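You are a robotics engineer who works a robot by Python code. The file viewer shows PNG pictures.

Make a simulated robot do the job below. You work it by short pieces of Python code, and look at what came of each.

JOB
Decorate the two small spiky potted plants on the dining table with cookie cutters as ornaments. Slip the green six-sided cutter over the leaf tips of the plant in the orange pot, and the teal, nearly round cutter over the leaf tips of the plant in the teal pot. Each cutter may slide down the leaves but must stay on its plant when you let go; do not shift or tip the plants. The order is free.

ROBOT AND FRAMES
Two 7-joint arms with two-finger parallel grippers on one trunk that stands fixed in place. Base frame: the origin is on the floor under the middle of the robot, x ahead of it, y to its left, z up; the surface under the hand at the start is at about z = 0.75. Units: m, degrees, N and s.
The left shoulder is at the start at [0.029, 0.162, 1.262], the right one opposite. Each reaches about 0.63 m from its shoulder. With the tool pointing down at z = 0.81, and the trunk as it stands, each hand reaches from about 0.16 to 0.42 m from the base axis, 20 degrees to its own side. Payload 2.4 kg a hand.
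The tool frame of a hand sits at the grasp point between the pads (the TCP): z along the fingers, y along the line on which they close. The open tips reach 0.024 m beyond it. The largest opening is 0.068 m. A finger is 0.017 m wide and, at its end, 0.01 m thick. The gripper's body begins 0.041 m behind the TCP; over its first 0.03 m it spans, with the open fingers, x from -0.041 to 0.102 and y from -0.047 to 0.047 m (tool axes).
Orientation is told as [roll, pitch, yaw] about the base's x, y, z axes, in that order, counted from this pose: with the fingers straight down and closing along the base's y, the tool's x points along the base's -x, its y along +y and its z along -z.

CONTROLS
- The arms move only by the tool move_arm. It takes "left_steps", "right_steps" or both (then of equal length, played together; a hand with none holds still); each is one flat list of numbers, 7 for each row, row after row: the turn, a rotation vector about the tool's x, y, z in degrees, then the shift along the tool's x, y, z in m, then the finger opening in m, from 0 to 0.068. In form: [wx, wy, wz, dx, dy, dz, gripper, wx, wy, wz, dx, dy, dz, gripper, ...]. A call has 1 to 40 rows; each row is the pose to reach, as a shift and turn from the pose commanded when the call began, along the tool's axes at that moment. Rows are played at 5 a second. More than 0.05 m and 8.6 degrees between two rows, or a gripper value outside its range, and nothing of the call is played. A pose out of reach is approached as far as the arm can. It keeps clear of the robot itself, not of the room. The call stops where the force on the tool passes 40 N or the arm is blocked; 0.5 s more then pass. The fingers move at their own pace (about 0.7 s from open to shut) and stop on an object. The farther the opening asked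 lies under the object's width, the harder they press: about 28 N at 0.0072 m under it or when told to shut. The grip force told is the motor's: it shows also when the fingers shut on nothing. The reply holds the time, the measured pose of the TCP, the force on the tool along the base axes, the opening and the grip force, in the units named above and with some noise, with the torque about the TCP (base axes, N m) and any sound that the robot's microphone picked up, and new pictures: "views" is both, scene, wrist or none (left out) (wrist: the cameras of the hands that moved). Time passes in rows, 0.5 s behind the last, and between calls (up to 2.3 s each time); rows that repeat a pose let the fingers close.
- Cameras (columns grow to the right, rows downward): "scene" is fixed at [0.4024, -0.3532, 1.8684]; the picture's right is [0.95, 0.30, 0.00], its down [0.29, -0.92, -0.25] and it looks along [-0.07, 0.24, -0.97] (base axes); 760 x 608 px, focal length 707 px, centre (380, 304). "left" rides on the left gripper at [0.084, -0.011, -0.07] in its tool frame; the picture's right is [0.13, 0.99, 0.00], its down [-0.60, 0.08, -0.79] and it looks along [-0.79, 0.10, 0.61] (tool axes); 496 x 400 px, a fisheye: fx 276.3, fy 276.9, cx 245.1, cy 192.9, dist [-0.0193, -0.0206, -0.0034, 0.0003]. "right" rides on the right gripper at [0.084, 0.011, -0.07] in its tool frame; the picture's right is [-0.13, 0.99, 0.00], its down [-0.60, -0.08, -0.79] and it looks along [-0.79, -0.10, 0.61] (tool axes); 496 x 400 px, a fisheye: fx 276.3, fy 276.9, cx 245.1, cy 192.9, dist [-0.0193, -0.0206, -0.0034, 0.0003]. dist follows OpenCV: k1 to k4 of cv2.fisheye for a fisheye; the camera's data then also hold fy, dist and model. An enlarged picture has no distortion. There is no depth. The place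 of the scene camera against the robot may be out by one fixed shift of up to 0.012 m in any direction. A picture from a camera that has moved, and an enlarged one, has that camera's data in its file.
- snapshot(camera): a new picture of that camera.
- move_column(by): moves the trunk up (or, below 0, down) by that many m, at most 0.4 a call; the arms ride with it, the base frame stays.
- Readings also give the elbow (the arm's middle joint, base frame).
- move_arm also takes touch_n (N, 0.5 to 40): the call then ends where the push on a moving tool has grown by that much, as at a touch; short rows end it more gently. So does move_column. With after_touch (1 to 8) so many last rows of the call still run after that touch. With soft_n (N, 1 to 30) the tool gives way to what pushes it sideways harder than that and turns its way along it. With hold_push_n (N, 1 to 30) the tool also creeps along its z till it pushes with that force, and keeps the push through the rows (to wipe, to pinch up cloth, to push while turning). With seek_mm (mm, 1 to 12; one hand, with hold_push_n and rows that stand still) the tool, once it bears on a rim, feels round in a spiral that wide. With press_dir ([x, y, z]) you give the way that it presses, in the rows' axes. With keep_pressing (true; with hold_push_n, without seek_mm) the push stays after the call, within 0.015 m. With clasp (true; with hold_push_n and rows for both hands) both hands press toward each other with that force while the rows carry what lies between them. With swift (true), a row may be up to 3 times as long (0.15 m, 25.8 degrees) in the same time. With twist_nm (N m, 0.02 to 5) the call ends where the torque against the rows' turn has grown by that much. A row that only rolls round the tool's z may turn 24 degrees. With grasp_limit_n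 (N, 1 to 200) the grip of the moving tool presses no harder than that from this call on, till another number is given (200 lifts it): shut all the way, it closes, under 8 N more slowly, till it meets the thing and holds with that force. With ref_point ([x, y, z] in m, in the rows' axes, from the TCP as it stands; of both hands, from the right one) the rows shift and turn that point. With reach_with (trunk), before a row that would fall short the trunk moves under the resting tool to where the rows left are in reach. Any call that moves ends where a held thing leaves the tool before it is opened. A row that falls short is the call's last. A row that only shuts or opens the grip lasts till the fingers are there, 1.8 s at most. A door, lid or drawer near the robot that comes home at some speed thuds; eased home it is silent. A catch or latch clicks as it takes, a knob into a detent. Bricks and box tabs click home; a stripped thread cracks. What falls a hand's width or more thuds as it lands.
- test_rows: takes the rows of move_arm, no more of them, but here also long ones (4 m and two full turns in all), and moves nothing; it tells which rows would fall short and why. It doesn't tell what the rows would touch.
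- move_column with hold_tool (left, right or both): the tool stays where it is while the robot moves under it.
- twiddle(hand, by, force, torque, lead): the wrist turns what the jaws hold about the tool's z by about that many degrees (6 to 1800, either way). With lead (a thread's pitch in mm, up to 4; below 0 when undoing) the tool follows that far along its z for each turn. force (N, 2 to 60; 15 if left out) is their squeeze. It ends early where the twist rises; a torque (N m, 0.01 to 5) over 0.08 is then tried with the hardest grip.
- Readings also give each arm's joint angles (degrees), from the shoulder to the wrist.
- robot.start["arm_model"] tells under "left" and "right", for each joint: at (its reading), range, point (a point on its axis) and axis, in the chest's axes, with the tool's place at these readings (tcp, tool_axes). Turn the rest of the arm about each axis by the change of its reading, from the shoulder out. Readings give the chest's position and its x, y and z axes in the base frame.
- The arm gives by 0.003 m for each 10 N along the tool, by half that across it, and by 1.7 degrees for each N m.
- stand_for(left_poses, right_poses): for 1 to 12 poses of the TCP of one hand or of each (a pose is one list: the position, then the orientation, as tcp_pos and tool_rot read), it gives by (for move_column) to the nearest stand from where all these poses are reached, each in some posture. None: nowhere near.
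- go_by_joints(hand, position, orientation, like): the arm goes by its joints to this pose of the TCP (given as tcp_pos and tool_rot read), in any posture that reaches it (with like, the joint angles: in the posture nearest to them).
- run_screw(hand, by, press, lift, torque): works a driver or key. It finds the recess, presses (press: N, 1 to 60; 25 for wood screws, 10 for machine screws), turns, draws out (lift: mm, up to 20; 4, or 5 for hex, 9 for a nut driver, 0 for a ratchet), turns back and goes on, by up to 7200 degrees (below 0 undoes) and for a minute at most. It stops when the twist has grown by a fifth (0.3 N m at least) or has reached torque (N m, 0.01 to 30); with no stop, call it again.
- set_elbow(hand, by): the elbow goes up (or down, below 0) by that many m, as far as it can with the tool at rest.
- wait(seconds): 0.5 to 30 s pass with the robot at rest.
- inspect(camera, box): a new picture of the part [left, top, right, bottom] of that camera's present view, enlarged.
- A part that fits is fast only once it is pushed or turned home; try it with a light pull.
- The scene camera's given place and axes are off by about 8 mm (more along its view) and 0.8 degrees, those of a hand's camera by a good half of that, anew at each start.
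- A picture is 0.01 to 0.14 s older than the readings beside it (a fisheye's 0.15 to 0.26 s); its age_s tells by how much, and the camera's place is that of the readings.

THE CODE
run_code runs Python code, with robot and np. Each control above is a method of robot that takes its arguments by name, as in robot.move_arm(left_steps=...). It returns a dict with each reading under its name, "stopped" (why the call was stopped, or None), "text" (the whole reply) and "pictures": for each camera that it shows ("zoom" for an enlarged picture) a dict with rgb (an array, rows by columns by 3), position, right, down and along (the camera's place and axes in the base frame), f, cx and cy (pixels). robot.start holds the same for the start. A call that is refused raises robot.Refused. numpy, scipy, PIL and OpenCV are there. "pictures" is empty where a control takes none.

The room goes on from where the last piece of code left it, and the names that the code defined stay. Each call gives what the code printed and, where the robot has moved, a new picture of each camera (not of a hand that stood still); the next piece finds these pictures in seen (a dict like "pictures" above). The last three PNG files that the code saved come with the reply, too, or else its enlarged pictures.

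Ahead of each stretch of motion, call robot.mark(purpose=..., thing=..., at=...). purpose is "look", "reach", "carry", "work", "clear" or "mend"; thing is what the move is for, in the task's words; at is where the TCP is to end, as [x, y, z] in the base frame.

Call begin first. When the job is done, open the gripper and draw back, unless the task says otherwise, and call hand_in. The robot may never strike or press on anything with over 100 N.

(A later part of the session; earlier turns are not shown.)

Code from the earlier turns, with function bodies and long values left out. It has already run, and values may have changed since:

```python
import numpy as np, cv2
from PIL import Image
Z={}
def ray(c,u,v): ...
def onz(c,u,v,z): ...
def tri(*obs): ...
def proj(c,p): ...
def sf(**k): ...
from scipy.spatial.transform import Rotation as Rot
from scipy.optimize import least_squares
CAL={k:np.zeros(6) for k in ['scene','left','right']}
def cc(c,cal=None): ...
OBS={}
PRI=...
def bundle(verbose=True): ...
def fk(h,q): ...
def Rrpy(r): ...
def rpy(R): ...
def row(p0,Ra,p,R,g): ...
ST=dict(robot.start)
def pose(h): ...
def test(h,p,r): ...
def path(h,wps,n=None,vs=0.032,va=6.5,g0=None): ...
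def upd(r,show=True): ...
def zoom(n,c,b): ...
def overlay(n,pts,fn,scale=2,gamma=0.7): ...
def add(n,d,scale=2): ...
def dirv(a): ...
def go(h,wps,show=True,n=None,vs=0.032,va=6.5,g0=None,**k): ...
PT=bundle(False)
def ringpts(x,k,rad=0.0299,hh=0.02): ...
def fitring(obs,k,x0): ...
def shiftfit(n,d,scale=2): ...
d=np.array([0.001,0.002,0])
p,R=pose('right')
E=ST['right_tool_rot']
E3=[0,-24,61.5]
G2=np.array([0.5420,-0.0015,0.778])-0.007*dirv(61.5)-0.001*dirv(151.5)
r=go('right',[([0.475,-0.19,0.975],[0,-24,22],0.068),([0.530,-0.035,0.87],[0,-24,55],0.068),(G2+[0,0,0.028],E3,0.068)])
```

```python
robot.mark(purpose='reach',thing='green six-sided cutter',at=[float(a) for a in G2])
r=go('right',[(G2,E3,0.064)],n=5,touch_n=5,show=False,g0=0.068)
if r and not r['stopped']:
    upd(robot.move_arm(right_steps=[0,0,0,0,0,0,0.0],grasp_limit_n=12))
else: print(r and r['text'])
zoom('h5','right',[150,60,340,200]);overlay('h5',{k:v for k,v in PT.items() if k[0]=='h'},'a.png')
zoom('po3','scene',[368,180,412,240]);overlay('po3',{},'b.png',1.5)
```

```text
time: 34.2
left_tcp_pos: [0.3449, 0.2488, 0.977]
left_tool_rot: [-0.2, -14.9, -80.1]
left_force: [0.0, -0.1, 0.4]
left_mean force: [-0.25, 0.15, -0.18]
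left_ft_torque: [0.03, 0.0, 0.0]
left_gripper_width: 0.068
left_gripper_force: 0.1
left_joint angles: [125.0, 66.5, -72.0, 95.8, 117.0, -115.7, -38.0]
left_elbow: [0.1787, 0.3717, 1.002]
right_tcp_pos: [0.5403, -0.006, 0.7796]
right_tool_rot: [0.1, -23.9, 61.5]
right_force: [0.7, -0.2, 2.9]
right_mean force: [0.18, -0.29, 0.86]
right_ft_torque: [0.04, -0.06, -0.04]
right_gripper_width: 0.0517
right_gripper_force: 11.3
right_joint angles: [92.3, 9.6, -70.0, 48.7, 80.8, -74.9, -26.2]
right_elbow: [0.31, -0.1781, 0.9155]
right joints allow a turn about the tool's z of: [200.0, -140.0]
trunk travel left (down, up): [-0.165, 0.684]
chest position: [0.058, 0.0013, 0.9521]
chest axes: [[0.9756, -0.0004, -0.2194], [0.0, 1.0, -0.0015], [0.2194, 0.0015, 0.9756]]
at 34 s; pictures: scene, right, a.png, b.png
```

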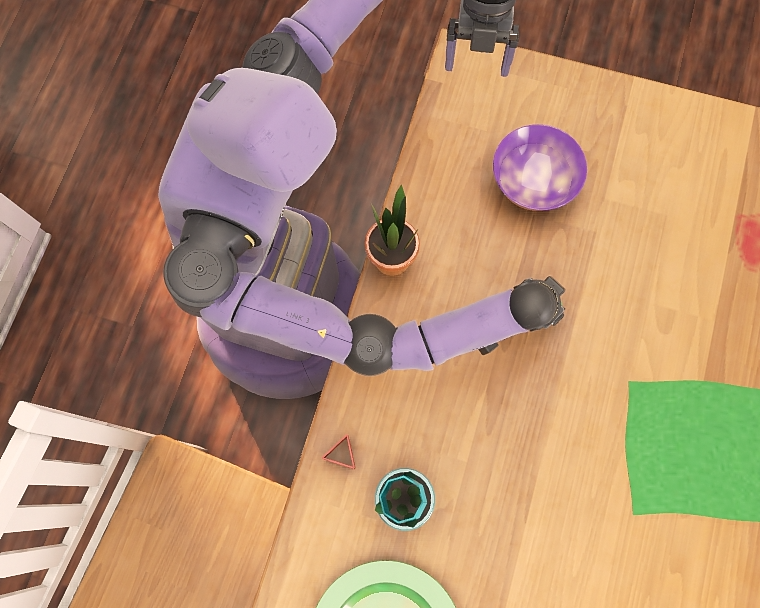

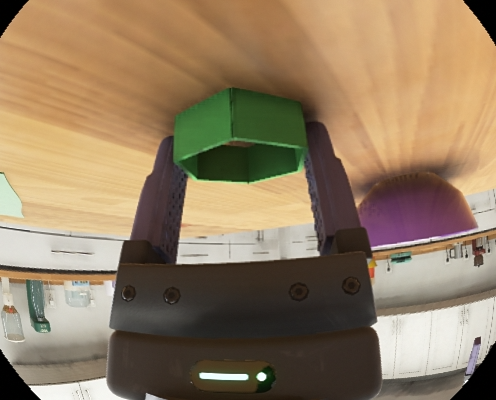

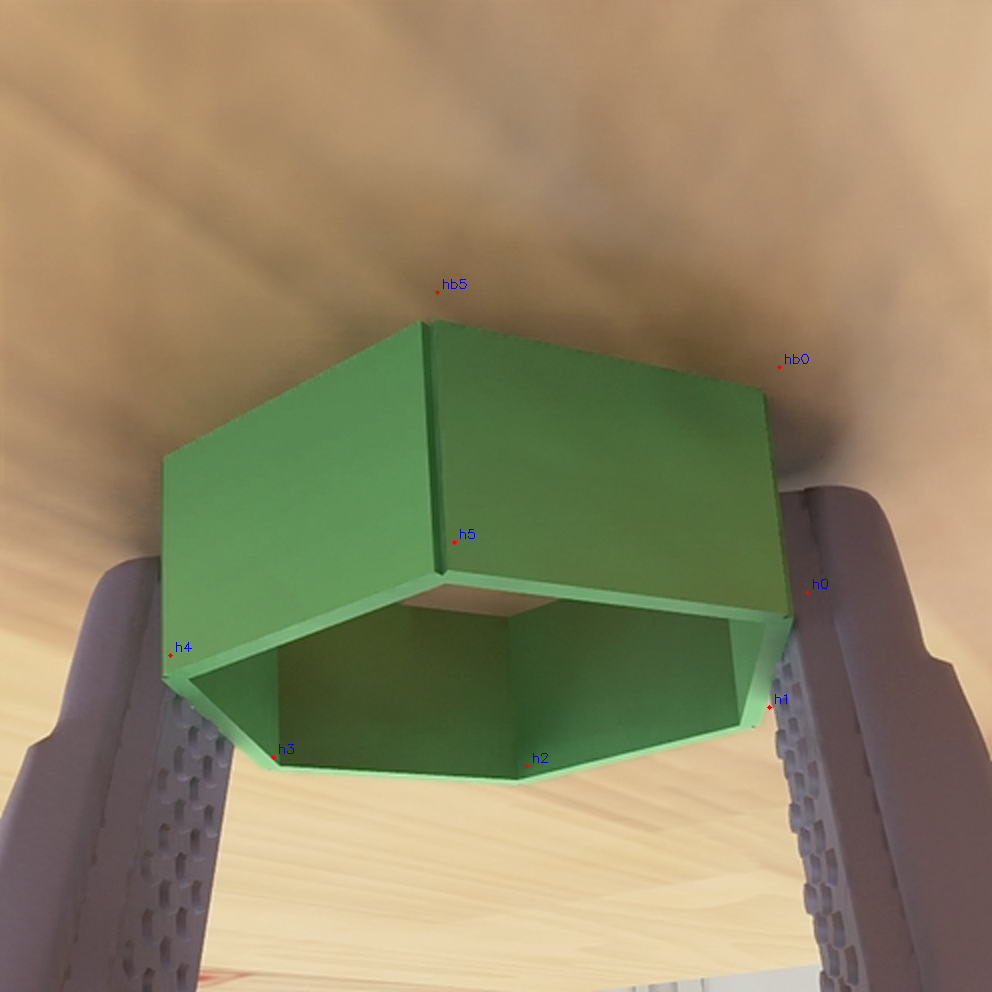

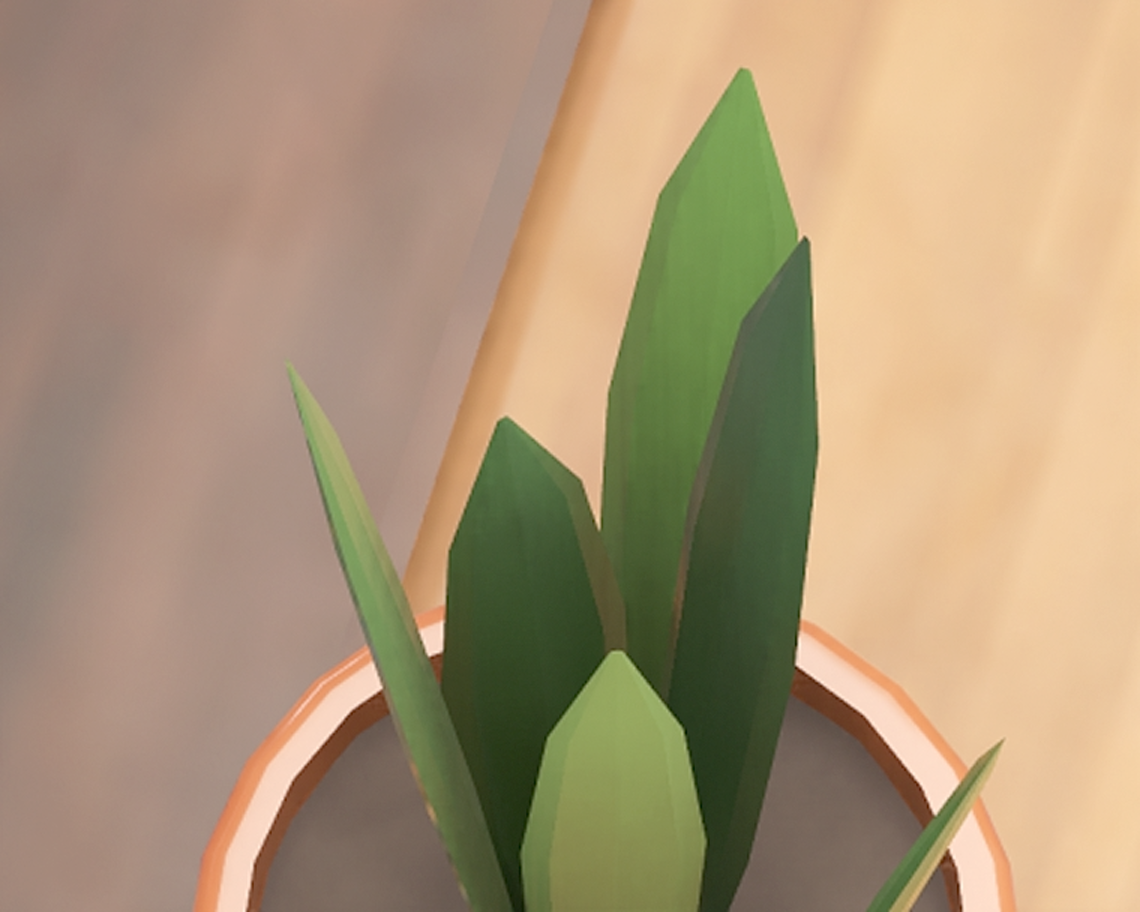

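```python
Q=np.array([onz(cc(Z['h4']),u/2,v/2,0.7678) for u,v in [(203,468),(433,334),(724,405),(706,559),(505,633),(287,604)]]);print('inner R',np.linalg.norm(Q-Q.mean(0),axis=1))
Q=np.array([onz(cc(Z['h4']),u/2,v/2,0.7678) for u,v in [(178,463),(428,314),(749,396),(721,564),(506,640),(277,610)]]);print('outer R',np.linalg.norm(Q-Q.mean(0),axis=1))
robot.mark(purpose='carry',thing='green six-sided cutter',at=[0.282,-0.003,0.97])
r=go('right',[([0.535,-0.007,0.80],[0,-24,60],0.0),([0.475,-0.005,0.815],[0,-24,48],0.0)],show=False)
if r and not r['stopped']:
    upd(robot.move_column(by=0.29))
OP={k:v for k,v in PT.items() if k[0]=='O'}
zoom('o4','left',[140,30,215,130]);overlay('o4',OP,'a.png')
```

```text
inner R [0.028  0.0279 0.028  0.0281 0.0276 0.0281]
outer R [0.0304 0.0303 0.0303 0.0304 0.0296 0.0301]
time: 40.4
left_tcp_pos: [0.3458, 0.2501, 1.2681]
left_tool_rot: [0.0, -15.0, -80.1]
left_force: [-0.5, -0.1, -0.2]
left_ft_torque: [-0.01, 0.0, 0.02]
left_gripper_width: 0.068
left_gripper_force: 0.1
left_joint angles: [112.4, 59.0, -72.1, 83.9, 110.7, -115.2, -44.5]
left_elbow: [0.1637, 0.3537, 1.2954]
right_tcp_pos: [0.4757, -0.0045, 1.1024]
right_tool_rot: [-0.1, -23.6, 47.8]
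right_force: [0.0, -0.1, -0.7]
right_ft_torque: [-0.01, 0.02, -0.01]
right_gripper_width: 0.0513
right_gripper_force: 11.1
right_joint angles: [74.8, 12.0, -53.5, 69.6, 60.9, -88.4, -1.9]
right_elbow: [0.2628, -0.1913, 1.1837]
trunk travel left (down, up): [-0.455, 0.394]
chest position: [0.0172, 0.0027, 1.2421]
chest axes: [[0.9988, -0.0001, -0.048], [0.0, 1.0, -0.0015], [0.048, 0.0015, 0.9988]]
at 40 s; pictures: scene, right, left, a.png
```

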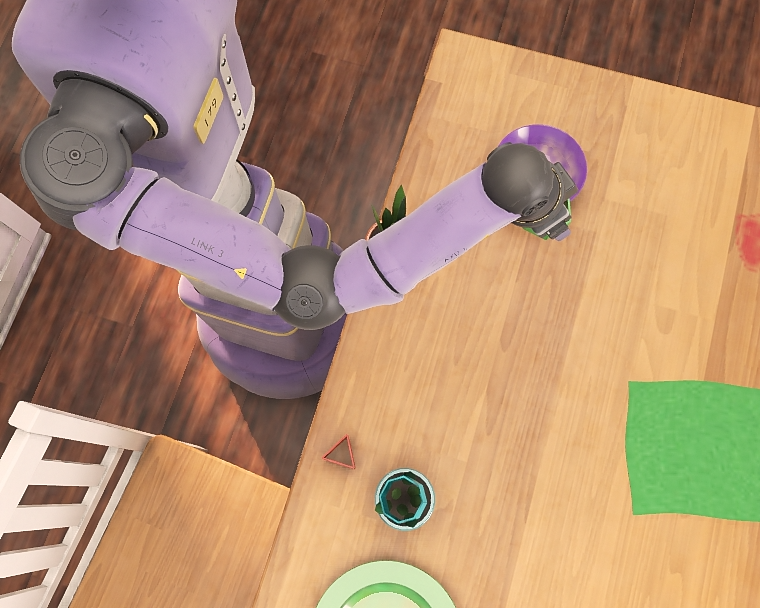

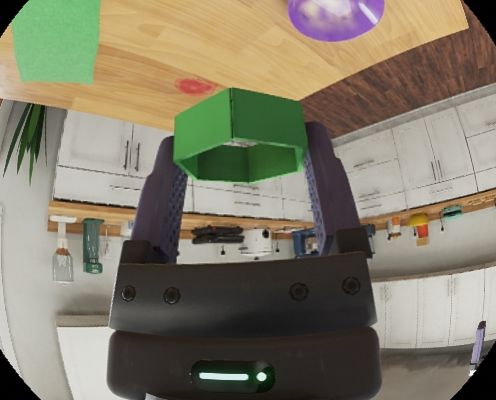

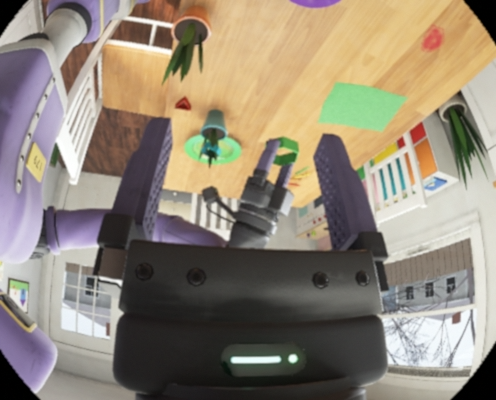

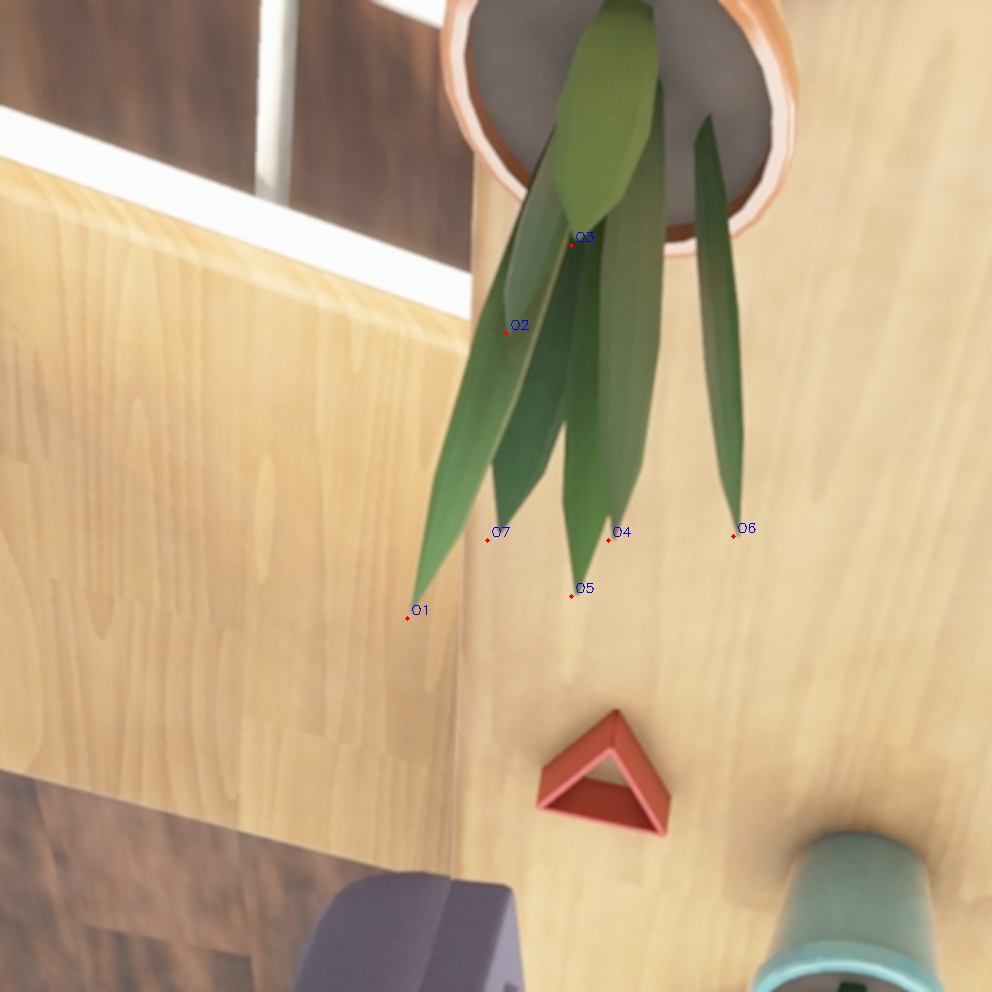

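```python
add('o4',dict(O1=(413,610),O2=(508,330),O3=(576,243),O4=(614,541),O5=(577,595),O6=(739,537),O7=(499,532)))
OBS['O7']=[OBS['O7'][0],OBS['O7'][2]]
add('t5',dict(TA=(743,228),TB=(662,549),TD=(475,327),TE=(198,356)))
add('t6',dict(TB=(679,796),TC=(596,808),TD=(470,634),TE=(159,675),TF=(376,891)))
add('h4',dict(h4=(181,464),h5=(428,317),h0=(746,397),h1=(719,563),h2=(506,639),h3=(278,609),hb5=(418,106),hb0=(723,205)))
SH={}
def key(c): return (c['cam'],)+tuple(np.round(c['position'],4))
def cc(c,cal=None,sh=None):
    x=(cal or CAL)[c['cam']]
    R=np.array([c['right'],c['down'],c['along']]).T
    R2=R@Rot.from_rotvec(x[3:]).as_matrix()
    d=dict(c);d['position']=np.array(c['position'])+R@x[:3]+(sh or SH).get(key(c),0);d['right'],d['down'],d['along']=R2.T
    return d
def bundle(verbose=''):
    names=list(OBS);P0=np.array([tri(*[(cc(c),u,v) for c,u,v in OBS[n]])[0] for n in names]);ks=list(CAL)
    vs=sorted({key(c) for n in names for c,_,_ in OBS[n] if c['cam']!='scene'});m=18+3*len(vs)
    grp={}
    for j,n in enumerate(names):
        for c,u,v in OBS[n]: grp.setdefault(id(c),(c,[],[]));grp[id(c)][1].append(j);grp[id(c)][2].append([(u-c['cx'])/c['f'],(v-c['cy'])/c['f'],1])
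    def f(x):
        cal={k:x[6*i:6*i+6] for i,k in enumerate(ks)};sh={k:x[18+3*i:21+3*i] for i,k in enumerate(vs)}
        P=x[m:].reshape(-1,3);r=[cal[k]/PRI[k] for k in ks]+[x[18:m]/0.0012]
        for c,js,uv in grp.values():
            d=cc(c,cal,sh);D=np.array(uv)@np.array([d['right'],d['down'],d['along']]);D/=np.linalg.norm(D,axis=1)[:,None]
            r.append(np.cross(P[js]-d['position'],D).ravel()/0.0003)
        return np.concatenate(r)
    s=least_squares(f,np.r_[np.concatenate([CAL[k] for k in ks]),np.concatenate([SH.get(k,np.zeros(3)) for k in vs]),P0.ravel()],loss='soft_l1',f_scale=2.5,x_scale=0.003)
    for i,k in enumerate(ks): CAL[k]=s.x[6*i:6*i+6]; print(k,CAL[k][:3],np.degrees(CAL[k][3:]))
    for i,k in enumerate(vs): SH[k]=s.x[18+3*i:21+3*i]
    out={}
    for n in names:
        p,e=tri(*[(cc(c),u,v) for c,u,v in OBS[n]]);out[n]=p
        if n[0] in verbose: print(n,p,e)
    return out
PT=bundle('O')
zs=tri((cc(Z['po2']),440,524),(cc(Z['po_r2']),70,360))[0];print('O6 base',zs, tri((cc(Z['po2']),452,510),(cc(Z['o4']),703/2,130/2)))
c=cc(Z['po'])
rim=np.array([onz(c,u,v,0.818) for u,v in [(233,378),(240,420),(270,467),(325,495),(362,500),(430,482),(478,440),(497,375),(490,335),(460,288),(270,288),(243,325)]])
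s=least_squares(lambda x:np.linalg.norm(rim[:,:2]-x[:2],axis=1)-x[2],[.29,0,.04]);print('pot',s.x);PC=s.x[:2]
for n,uv in dict(O1=(341,484),O4=(416,459),O5=(374,497),O6=(440,524),O7=(334,545)).items(): print(n,onz(cc(Z['po2']),*uv,0.810)[:2]-PC,PT[n][:2]-PC)
```

```text
scene [0.0012 0.008  0.0193] [ 0.7803 -1.0211  0.6426]
left [-0.0005  0.0046  0.    ] [0.4497 0.2525 0.2042]
right [ 0.0002 -0.0011  0.0022] [-0.3661  0.2808  0.2138]
O1 [ 0.269  -0.0102  0.9881] [0.0002, 0.0002, 0.0001]
O3 [0.2927 0.0484 0.9404] [0.0001, 0.0001, 0.0001]
O4 [0.3078 0.0164 0.9819] [0.0001, 0.0, 0.0, 0.0]
O5 [ 0.3008 -0.0187  0.9645] [0.0001, 0.0001, 0.0]
O6 [ 0.334  -0.0097  0.9445] [0.0003, 0.0005, 0.0002, 0.0001]
O2 [0.2799 0.0142 0.9286] [0.0003, 0.0002, 0.0006]
O7 [ 0.2789 -0.0415  0.9292] [0.0009, 0.0009]
O6 base [ 0.3117 -0.0092  0.8257] (array([ 0.3129, -0.0043,  0.8215]), [0.0002, 0.0002])
pot [0.292  0.0053 0.0371]
O1 [-0.0046 -0.0068] [-0.023  -0.0154]
O4 [0.0094 0.0034] [0.0159 0.0111]
O5 [ 0.0031 -0.0076] [ 0.0088 -0.024 ]
O6 [ 0.0186 -0.0095] [ 0.0421 -0.015 ]
O7 [-0.002  -0.0206] [-0.013  -0.0468]
at 40 s; pictures: none, as the robot has not moved
```

```python
PC=np.array([0.2924,0.0040]);ZS=0.822
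def leaf(n,W=0.0205):
    t=PT[n];rd=np.r_[t[:2]-PC,0];rd/=np.linalg.norm(rd);tg=np.cross([0,0,1],rd)
    b=np.r_[PC,ZS]+rd*(0.0105 if n in('O1','O2','O4','O5') else 0.022);out=[]
    for s in np.linspace(0,1,101):
        w=np.interp(s,[0,.25,.55,.8,1],[.5,.9,1,.75,.07])*W/2;th=np.interp(s,[0,.55,.8,1],[.0015,.0017,.0013,.0003])
        for a,e in[(1,0),(.7,.7),(0,1),(-.7,.7),(-1,0),(-.7,-.7),(0,-1),(.7,-.7)]: out.append(b+(t-b)*s+tg*w*a+rd*th*e)
    return np.array(out)
LV={n:leaf(n) for n in OP}
for nm,fn in(('po2','a.png'),('o4','b.png')):
    c=cc(Z[nm]);im=cv2.resize(Z[nm]['rgb'],None,fx=1.6,fy=1.6)
    for n,L in LV.items():
        for p in np.r_[L[0::32],L[4::32]]: cv2.circle(im,tuple(int(round(a)) for a in proj(c,p)*1.6),1,(255,0,255),-1)
    Image.fromarray(im).save(fn)
IN=np.concatenate([LV[n] for n in('O1','O2','O4','O5')]);OUT=np.concatenate([LV[n] for n in('O3','O6','O7')])
def clr(cx,cy,z,yaw):
    N=np.array([dirv(yaw+30+60*i)[:2] for i in range(6)])
    m=(IN[:,2]>z)&(IN[:,2]<z+.02);a=0.0242-((IN[m,:2]-[cx,cy])@N.T).max() if m.any() else 1
    m=(OUT[:,2]>z)&(OUT[:,2]<z+.02);b=((OUT[m,:2]-[cx,cy])@N.T).max(1).min()-0.0262 if m.any() else 1
    return min(a,b)
from scipy.optimize import minimize
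for yaw in range(15,80,5):
    s=minimize(lambda x:-min(clr(x[0]/1e3,x[1]/1e3,z,yaw) for z in np.arange(.92,.99,.01))*1e3,[290,2],method='Nelder-Mead',options=dict(initial_simplex=[[290,2],[292,2],[290,4]]))
    print(yaw,s.x,-s.fun,[round(clr(*s.x/1e3,z,yaw)*1e3,1) for z in np.arange(.98,.87,-.01)])
```

```text
15 [290.4717   0.9961] 0.7736142693058091 [np.float64(0.8), np.float64(0.8), np.float64(0.9), np.float64(1.1), np.float64(1.2), np.float64(1.4), np.float64(1.9), np.float64(2.4), np.float64(2.8), np.float64(2.7), np.float64(0.7)]
20 [290.7914   1.0449] 1.2204343387065206 [np.float64(1.2), np.float64(1.2), np.float64(1.2), np.float64(1.3), np.float64(1.3), np.float64(1.4), np.float64(1.9), np.float64(2.3), np.float64(2.6), np.float64(3.0), np.float64(2.0)]
25 [290.8679   1.3367] 1.568249672842633 [np.float64(1.8), np.float64(1.7), np.float64(1.6), np.float64(1.6), np.float64(1.6), np.float64(1.6), np.float64(2.0), np.float64(2.3), np.float64(2.7), np.float64(3.0), np.float64(2.9)]
30 [290.5872   1.3202] 1.4853619301551935 [np.float64(2.1), np.float64(1.8), np.float64(1.5), np.float64(1.5), np.float64(1.5), np.float64(1.5), np.float64(1.8), np.float64(2.1), np.float64(2.4), np.float64(2.7), np.float64(2.7)]
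35 [290.3491   1.3536] 1.4745572006177148 [np.float64(1.5), np.float64(1.5), np.float64(1.5), np.float64(1.5), np.float64(1.5), np.float64(1.5), np.float64(1.7), np.float64(2.0), np.float64(2.2), np.float64(2.4), np.float64(2.1)]
40 [289.6906   1.2756] 1.4172491035477526 [np.float64(1.4), np.float64(1.4), np.float64(1.4), np.float64(1.4), np.float64(1.4), np.float64(1.4), np.float64(1.6), np.float64(1.8), np.float64(1.9), np.float64(2.1), np.float64(2.7)]
45 [289.549    0.7989] 1.1307289582498623 [np.float64(1.1), np.float64(1.1), np.float64(1.4), np.float64(1.2), np.float64(1.1), np.float64(1.1), np.float64(1.4), np.float64(1.6), np.float64(1.7), np.float64(1.7), np.float64(2.4)]
50 [289.6679   0.3557] 0.8374118287057392 [np.float64(0.8), np.float64(0.8), np.float64(1.0), np.float64(0.9), np.float64(0.8), np.float64(0.8), np.float64(1.2), np.float64(1.5), np.float64(1.6), np.float64(1.7), np.float64(2.1)]
55 [289.4258   0.9449] 0.656592070978429 [np.float64(0.7), np.float64(0.7), np.float64(0.7), np.float64(0.7), np.float64(0.7), np.float64(0.7), np.float64(1.1), np.float64(1.5), np.float64(1.8), np.float64(2.2), np.float64(2.9)]
60 [289.9699   0.3532] 0.4449767027587016 [np.float64(0.4), np.float64(0.4), np.float64(0.5), np.float64(0.6), np.float64(0.7), np.float64(0.9), np.float64(1.3), np.float64(1.8), np.float64(2.2), np.float64(2.6), np.float64(1.5)]
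65 [289.2755   1.8298] 0.3790289692615634 [np.float64(0.4), np.float64(0.4), np.float64(0.5), np.float64(0.7), np.float64(1.0), np.float64(1.2), np.float64(1.6), np.float64(1.8), np.float64(1.9), np.float64(2.1), np.float64(1.7)]
70 [290.9684   0.0254] 0.49437320880391794 [np.float64(0.5), np.float64(0.5), np.float64(0.6), np.float64(0.8), np.float64(1.1), np.float64(1.3), np.float64(1.9), np.float64(2.3), np.float64(2.8), np.float64(3.0), np.float64(0.8)]
75 [290.4717   0.9961] 0.7736142693058091 [np.float64(0.8), np.float64(0.8), np.float64(0.9), np.float64(1.1), np.float64(1.2), np.float64(1.4), np.float64(1.9), np.float64(2.4), np.float64(2.8), np.float64(2.7), np.float64(0.7)]
at 40 s; pictures: a.png, b.png
```

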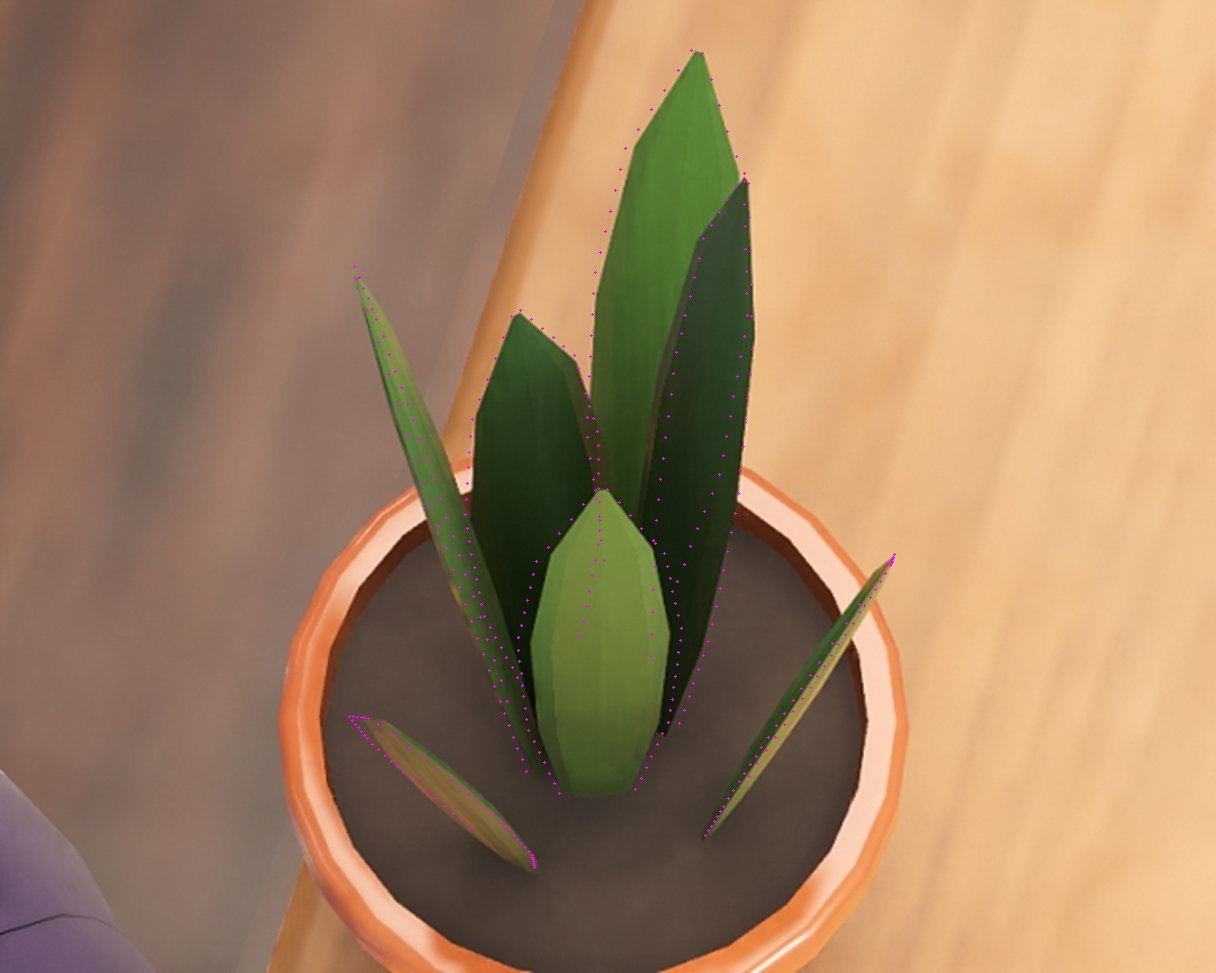

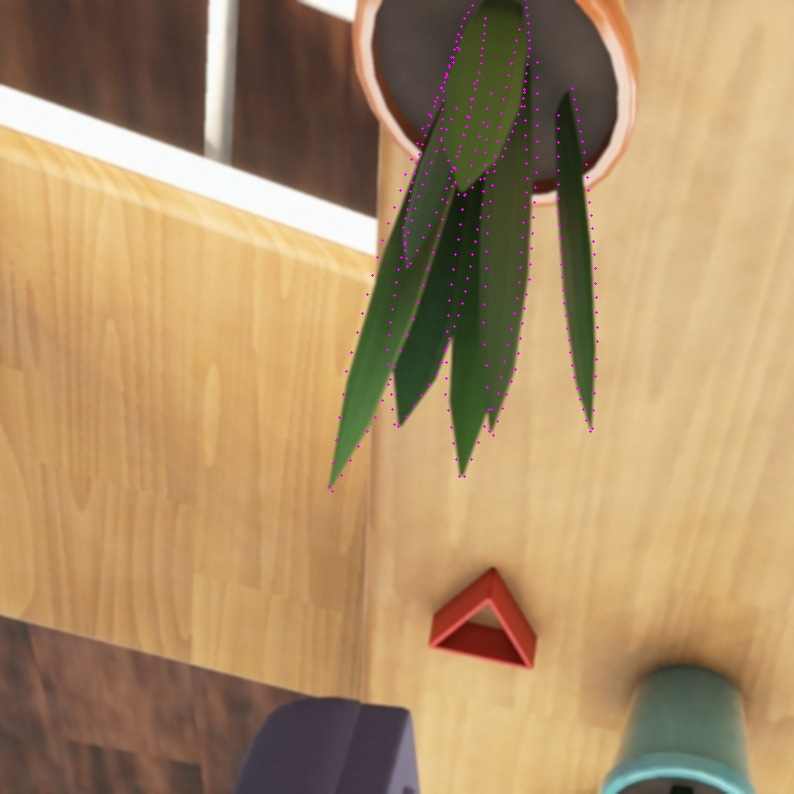

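```python
zoom('h6','right',[150,60,340,200]);c=cc(Z['h6'])
H5={0:(164,677),1:(441,571),2:(790,617),3:(755,727),4:(519,784),5:(268,769),6:(164,460),7:(428,323),8:(765,393)}
x,e=fitring([(c,i,u/2,v/2) for i,(u,v) in H5.items()],6,np.array([.48,0,1.07,0,0,-72]));print(x,e)
overlay('h6',{str(i):p for i,p in enumerate(ringpts(x,6))},'c.png')
p,R=pose('right');OFF=R.T@(x[:3]-p);print(OFF)
E4=[0,-24,30];T2=np.array([0.2903,0.0015,0.997])-Rrpy(E4)@OFF;print(T2)
print(test('right',T2-[0,0,0.07],E4))
robot.mark(purpose='carry',thing='green six-sided cutter',at=[float(a) for a in T2-[0,0,0.07]])
r=go('right',[(T2+[0.03,0,0.022],[0,-24,32],0.0),(T2,E4,0.0)],vs=0.022)
OP={k:v for k,v in PT.items() if k[0]=='O'}
zoom('r7','right',[130,0,350,200]);overlay('r7',OP,'a.png')
zoom('l7','left',[140,55,210,115]);overlay('l7',OP,'b.png')
```

```text
[  0.4809  -0.0001   1.0728  -0.5887  -0.3348 -72.3756] 0.14597815948838577
[ 0.0057 -0.0009  0.0299]
[ 0.2838 -0.0012  1.0266]
every row is in reach
time: 43.2
left_tcp_pos: [0.3452, 0.2505, 1.2687]
left_tool_rot: [0.1, -15.0, -80.1]
left_force: [0.2, -0.4, -1.4]
left_ft_torque: [-0.01, -0.02, -0.03]
left_gripper_width: 0.068
left_gripper_force: 0.0
left_joint angles: [112.4, 58.8, -72.2, 83.5, 110.6, -115.3, -44.7]
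left_elbow: [0.1648, 0.3521, 1.2989]
right_tcp_pos: [0.2829, -0.0032, 1.0269]
right_tool_rot: [-0.1, -24.4, 30.6]
right_force: [-0.2, -0.9, 0.0]
right_ft_torque: [-0.01, -0.01, -0.02]
right_gripper_width: 0.0514
right_gripper_force: 10.6
right_joint angles: [47.4, 25.1, -64.5, 132.5, 37.7, -103.3, 52.2]
right_elbow: [0.1982, -0.2433, 1.0886]
right joints allow a turn about the tool's z of: [140.0, -300.0]
trunk travel left (down, up): [-0.455, 0.394]
chest position: [0.0154, 0.0027, 1.2421]
chest axes: [[0.9989, -0.0001, -0.0469], [0.0, 1.0, -0.0013], [0.0469, 0.0013, 0.9989]]
at 43 s; pictures: scene, right, c.png, a.png, b.png
```

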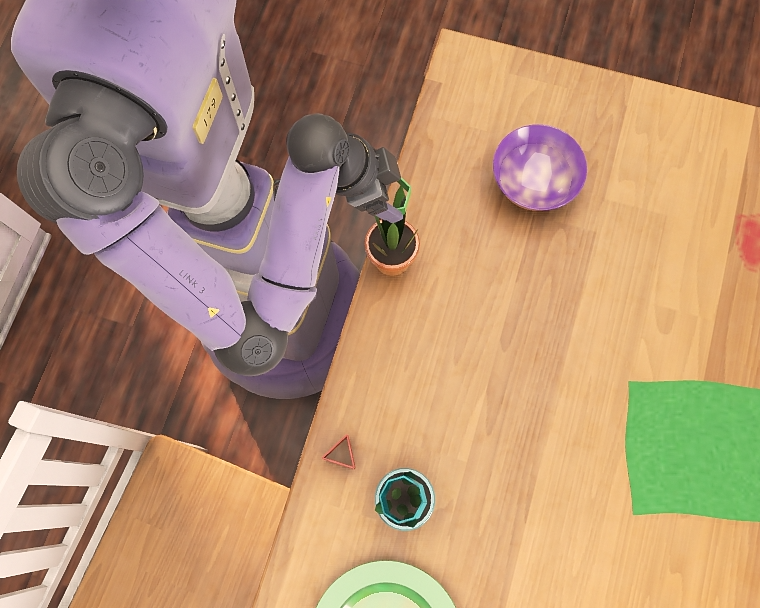

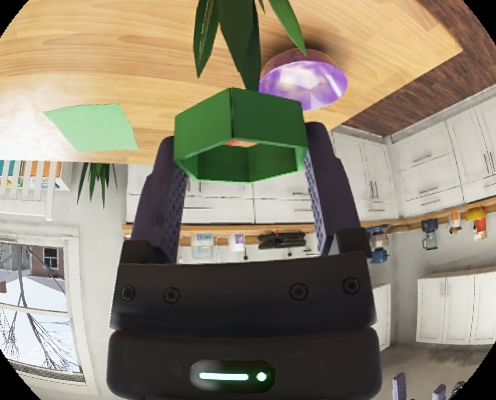

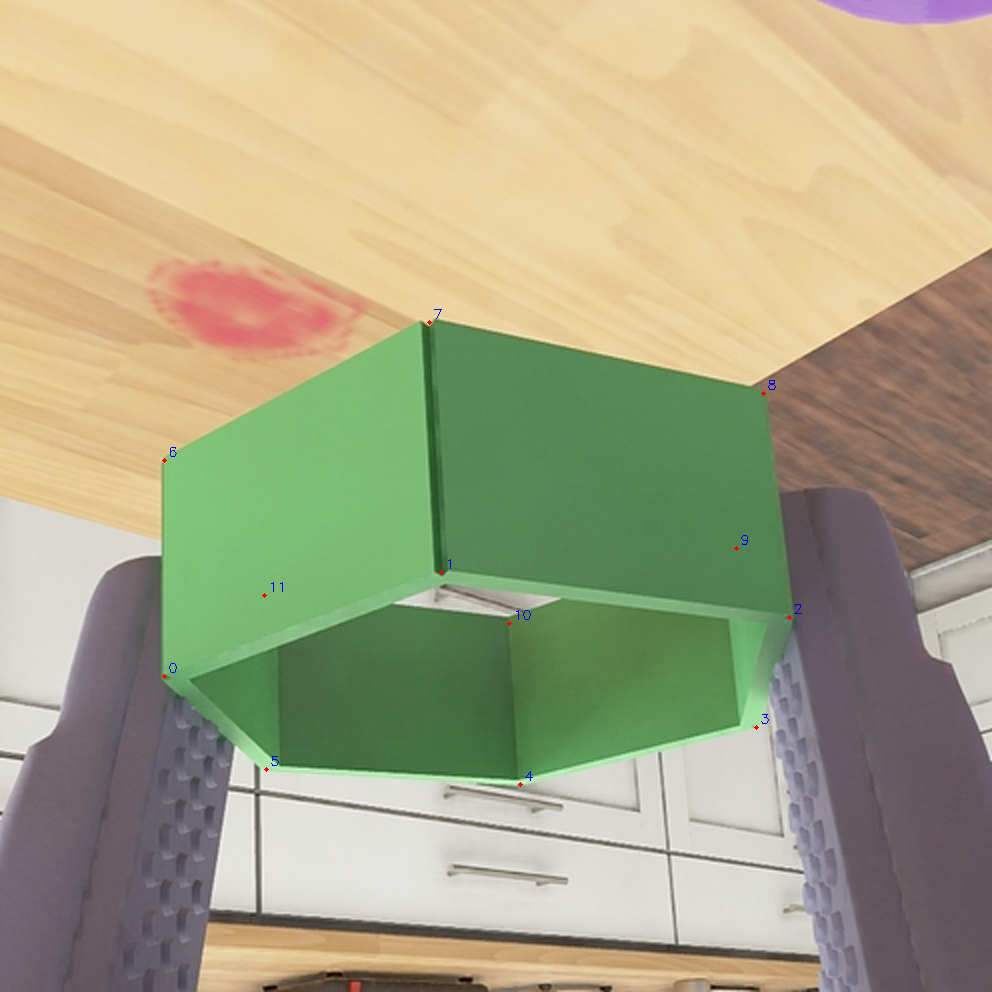

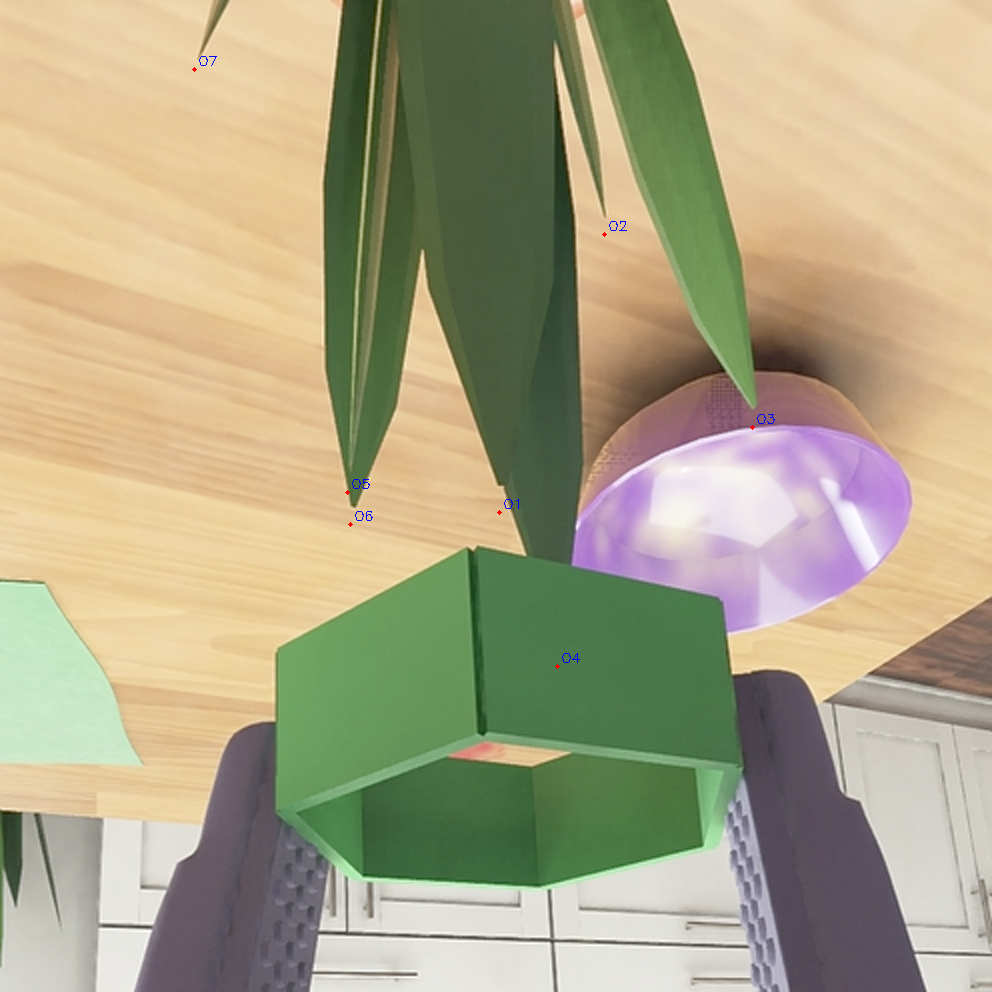

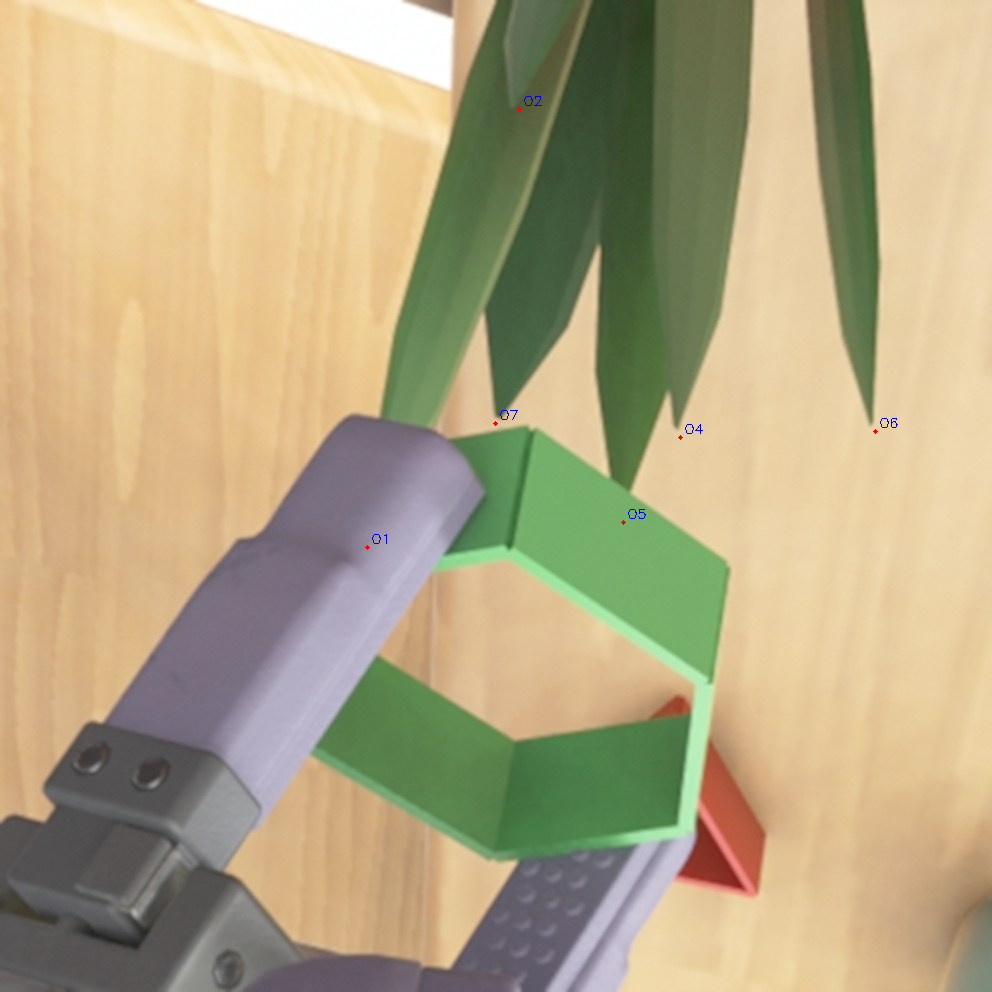

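```python
add('r7',dict(O1=(501,486),O2=(605,218),O3=(754,408),O5=(351,474),O6=(354,507),O7=(199,58)))
add('l7',dict(O2=(513,106),O4=(676,429),O6=(871,426),O7=(499,416)))
R7={0:(278,812),1:(482,733),2:(740,766),3:(717,846),4:(543,889),5:(355,879),6:(277,653),7:(473,549),8:(722,600)}
L7={3:(511,546),4:(713,683),5:(692,836),0:(492,860),9:(532,428),10:(728,567)}
add('r7',{'r%d'%i:R7[i] for i in(0,3,4,5)});add('l7',{'r%d'%i:L7[i] for i in(0,3,4,5)})
PT=bundle('Or');OP={k:v for k,v in PT.items() if k[0]=='O'}
ob_r=[(cc(Z['r7']),i,u/2,v/2) for i,(u,v) in R7.items()];ob_l=[(cc(Z['l7']),i,u/2,v/2) for i,(u,v) in L7.items()]
x0=np.array([.29,0,.997,0,0,-90])
for ob in(ob_r,ob_l,ob_r+ob_l):
    x,e=fitring(ob,6,x0);print(x,e)
zoom('s7','scene',[365,170,425,240]);overlay('s7',dict({str(i):p for i,p in enumerate(ringpts(x,6))},**OP),'a.png',1.6)
```

```text
scene [0.0003 0.0073 0.0197] [ 0.7517 -0.967   0.7119]
left [-0.0004  0.0039  0.0001] [0.3948 0.2211 0.2827]
right [ 0.0002 -0.0011  0.0019] [-0.4104  0.2107  0.2574]
O1 [ 0.269  -0.0098  0.9876] [0.0002, 0.0002, 0.0002, 0.0002]
O3 [0.2928 0.049  0.9397] [0.0001, 0.0001, 0.0002, 0.0003]
O4 [0.3078 0.0169 0.9813] [0.0001, 0.0001, 0.0001, 0.0002, 0.0003]
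O5 [ 0.3008 -0.0183  0.9642] [0.0001, 0.0002, 0.0001, 0.0002]
O6 [ 0.334  -0.0093  0.9439] [0.0004, 0.0004, 0.0001, 0.0002, 0.0001, 0.0002]
O2 [0.28   0.0145 0.9282] [0.0004, 0.0002, 0.0005, 0.0002, 0.0003]
O7 [ 0.2794 -0.041   0.9285] [0.0014, 0.0005, 0.0005, 0.0008]
r0 [ 0.2909 -0.03    1.0194] [0.0002, 0.0002]
r3 [0.2908 0.0298 1.0193] [0.0002, 0.0002]
r4 [0.3168 0.015  1.0195] [0.0004, 0.0004]
r5 [ 0.3169 -0.0151  1.0195] [0.0003, 0.0003]
[  0.2905  -0.0003   0.9995  -0.124   -0.1185 -89.3614] 0.14246451987125902
[  0.291   -0.0013   0.9986   0.2684   0.1395 -89.977 ] 0.26022720623319895
[  0.2909  -0.0002   0.9994   0.3108  -0.0373 -89.7644] 0.3854678880877982
at 43 s; pictures: a.png
```

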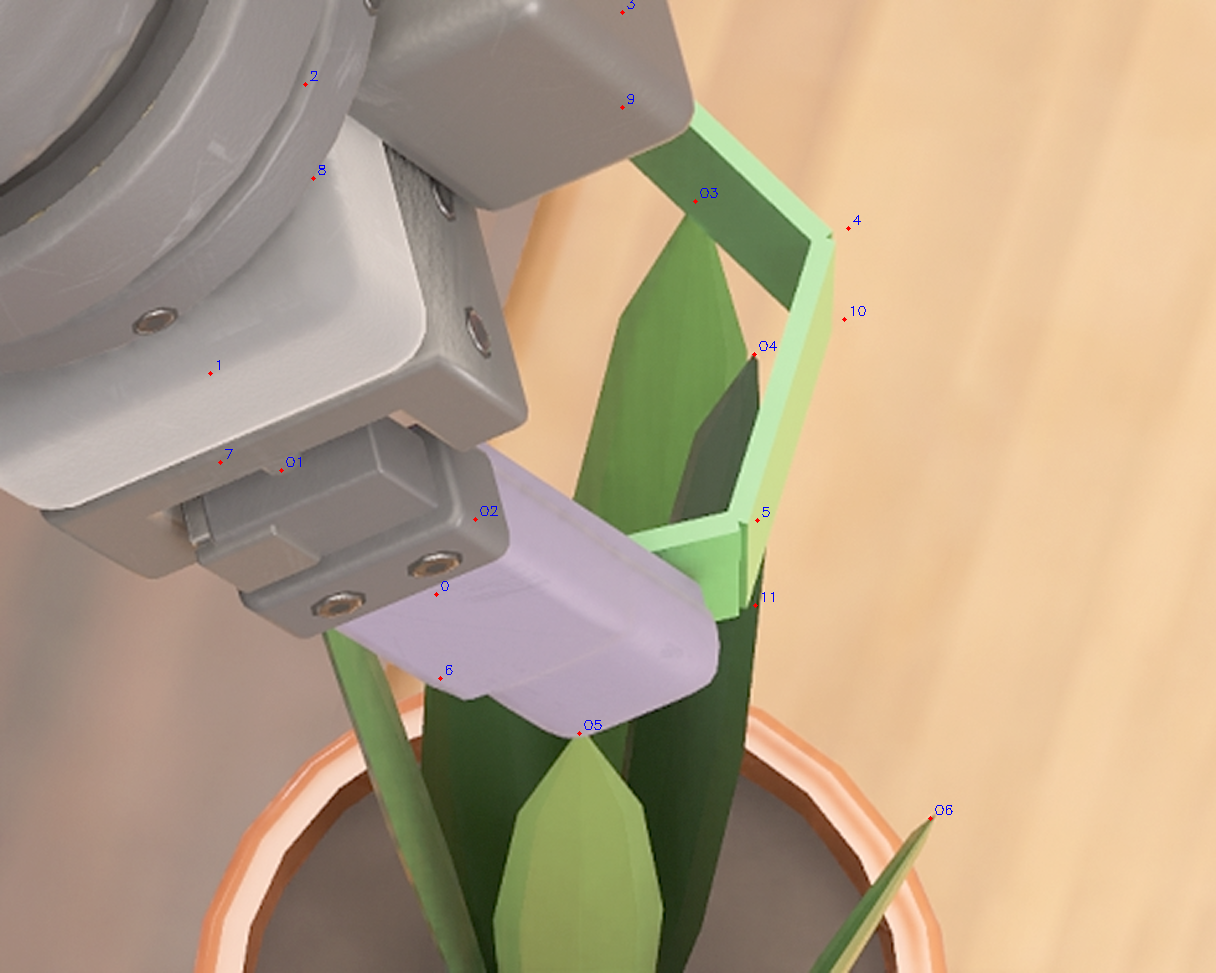

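```python
S7={4:(833,236),5:(744,523),11:(743,611)}
add('s7',{'r4':S7[4],'r5':S7[5],'O4':(755,355),'O6':(931,818)},1.6)
PT=bundle('O');OP={k:v for k,v in PT.items() if k[0]=='O'}
ob=[(cc(Z['r7']),i,u/2,v/2) for i,(u,v) in R7.items()]+[(cc(Z['l7']),i,u/2,v/2) for i,(u,v) in L7.items()]+[(cc(Z['s7']),i,u/1.6,v/1.6) for i,(u,v) in S7.items()]*2
x,e=fitring(ob,6,x0);print(x,e)
LV={n:leaf(n,0.018) for n in OP};IN=np.concatenate([LV[n] for n in('O1','O2','O4','O5')]);OUT=np.concatenate([LV[n] for n in('O3','O6','O7')])
s=minimize(lambda x:-min(clr(x[0]/1e3,x[1]/1e3,z,30.3) for z in np.arange(.92,.99,.01))*1e3,[290,2],method='Nelder-Mead',options=dict(initial_simplex=[[290,2],[292,2],[290,4]]));print(s.x,s.fun);BEST=s.x/1e3
p,R=pose('right');E=ST['right_tool_rot'];d=np.r_[BEST-x[:2],0];print(d)
robot.mark(purpose='carry',thing='green six-sided cutter',at=[float(a) for a in p+d-[0,0,0.07]])
r=go('right',[(p+d-[0,0,0.006],E,0.0),(p+d-[0,0,0.014],E,0.0)],n=4,touch_n=1.5,show=False);print(r['stopped'],r['right_tcp_pos'],r['right_tool_rot'],r['right_force'])
XR=x.copy();XR[:3]+=d-[0,0,0.014]
def look(t):
    RP=dict({str(i):p for i,p in enumerate(ringpts(XR,6))},**OP)
    zoom('r'+t,'right',[130,0,350,200]);overlay('r'+t,OP,'a.png')
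    zoom('l'+t,'left',[140,50,210,110]);overlay('l'+t,RP,'b.png')
    zoom('s'+t,'scene',[365,170,425,240]);overlay('s'+t,RP,'c.png',1.6)
look('8')
```

```text
scene [0.0016 0.0069 0.0189] [ 0.7367 -1.0424  0.7333]
left [-0.001   0.0037  0.0003] [0.4001 0.2586 0.3246]
right [ 0.0002 -0.0013  0.002 ] [-0.3956  0.1956  0.2705]
O1 [ 0.269  -0.0095  0.9874] [0.0001, 0.0002, 0.0002, 0.0003]
O3 [0.2928 0.0491 0.9396] [0.0002, 0.0001, 0.0002, 0.0003]
O4 [0.3078 0.0171 0.9812] [0.0001, 0.0002, 0.0001, 0.0002, 0.0005, 0.0002]
O5 [ 0.3008 -0.018   0.964 ] [0.0001, 0.0002, 0.0001, 0.0002]
O6 [ 0.3339 -0.0091  0.9438] [0.0005, 0.0004, 0.0001, 0.0002, 0.0002, 0.0004, 0.0002]
O2 [0.2799 0.0147 0.9282] [0.0004, 0.0003, 0.0005, 0.0002, 0.0005]
O7 [ 0.2794 -0.0408  0.9284] [0.0014, 0.0006, 0.0006, 0.0007]
[  0.2903  -0.0004   0.9992   0.0128  -0.2694 -90.0361] 0.5486584336400757
[290.8553   1.7193] -1.8109781533290938
[0.0006 0.0022 0.    ]
None [0.2839, -0.0006, 1.0122] [0.0, -24.4, 30.6] [-0.9, -0.4, -0.2]
at 44 s; pictures: scene, right, a.png, b.png, c.png
```

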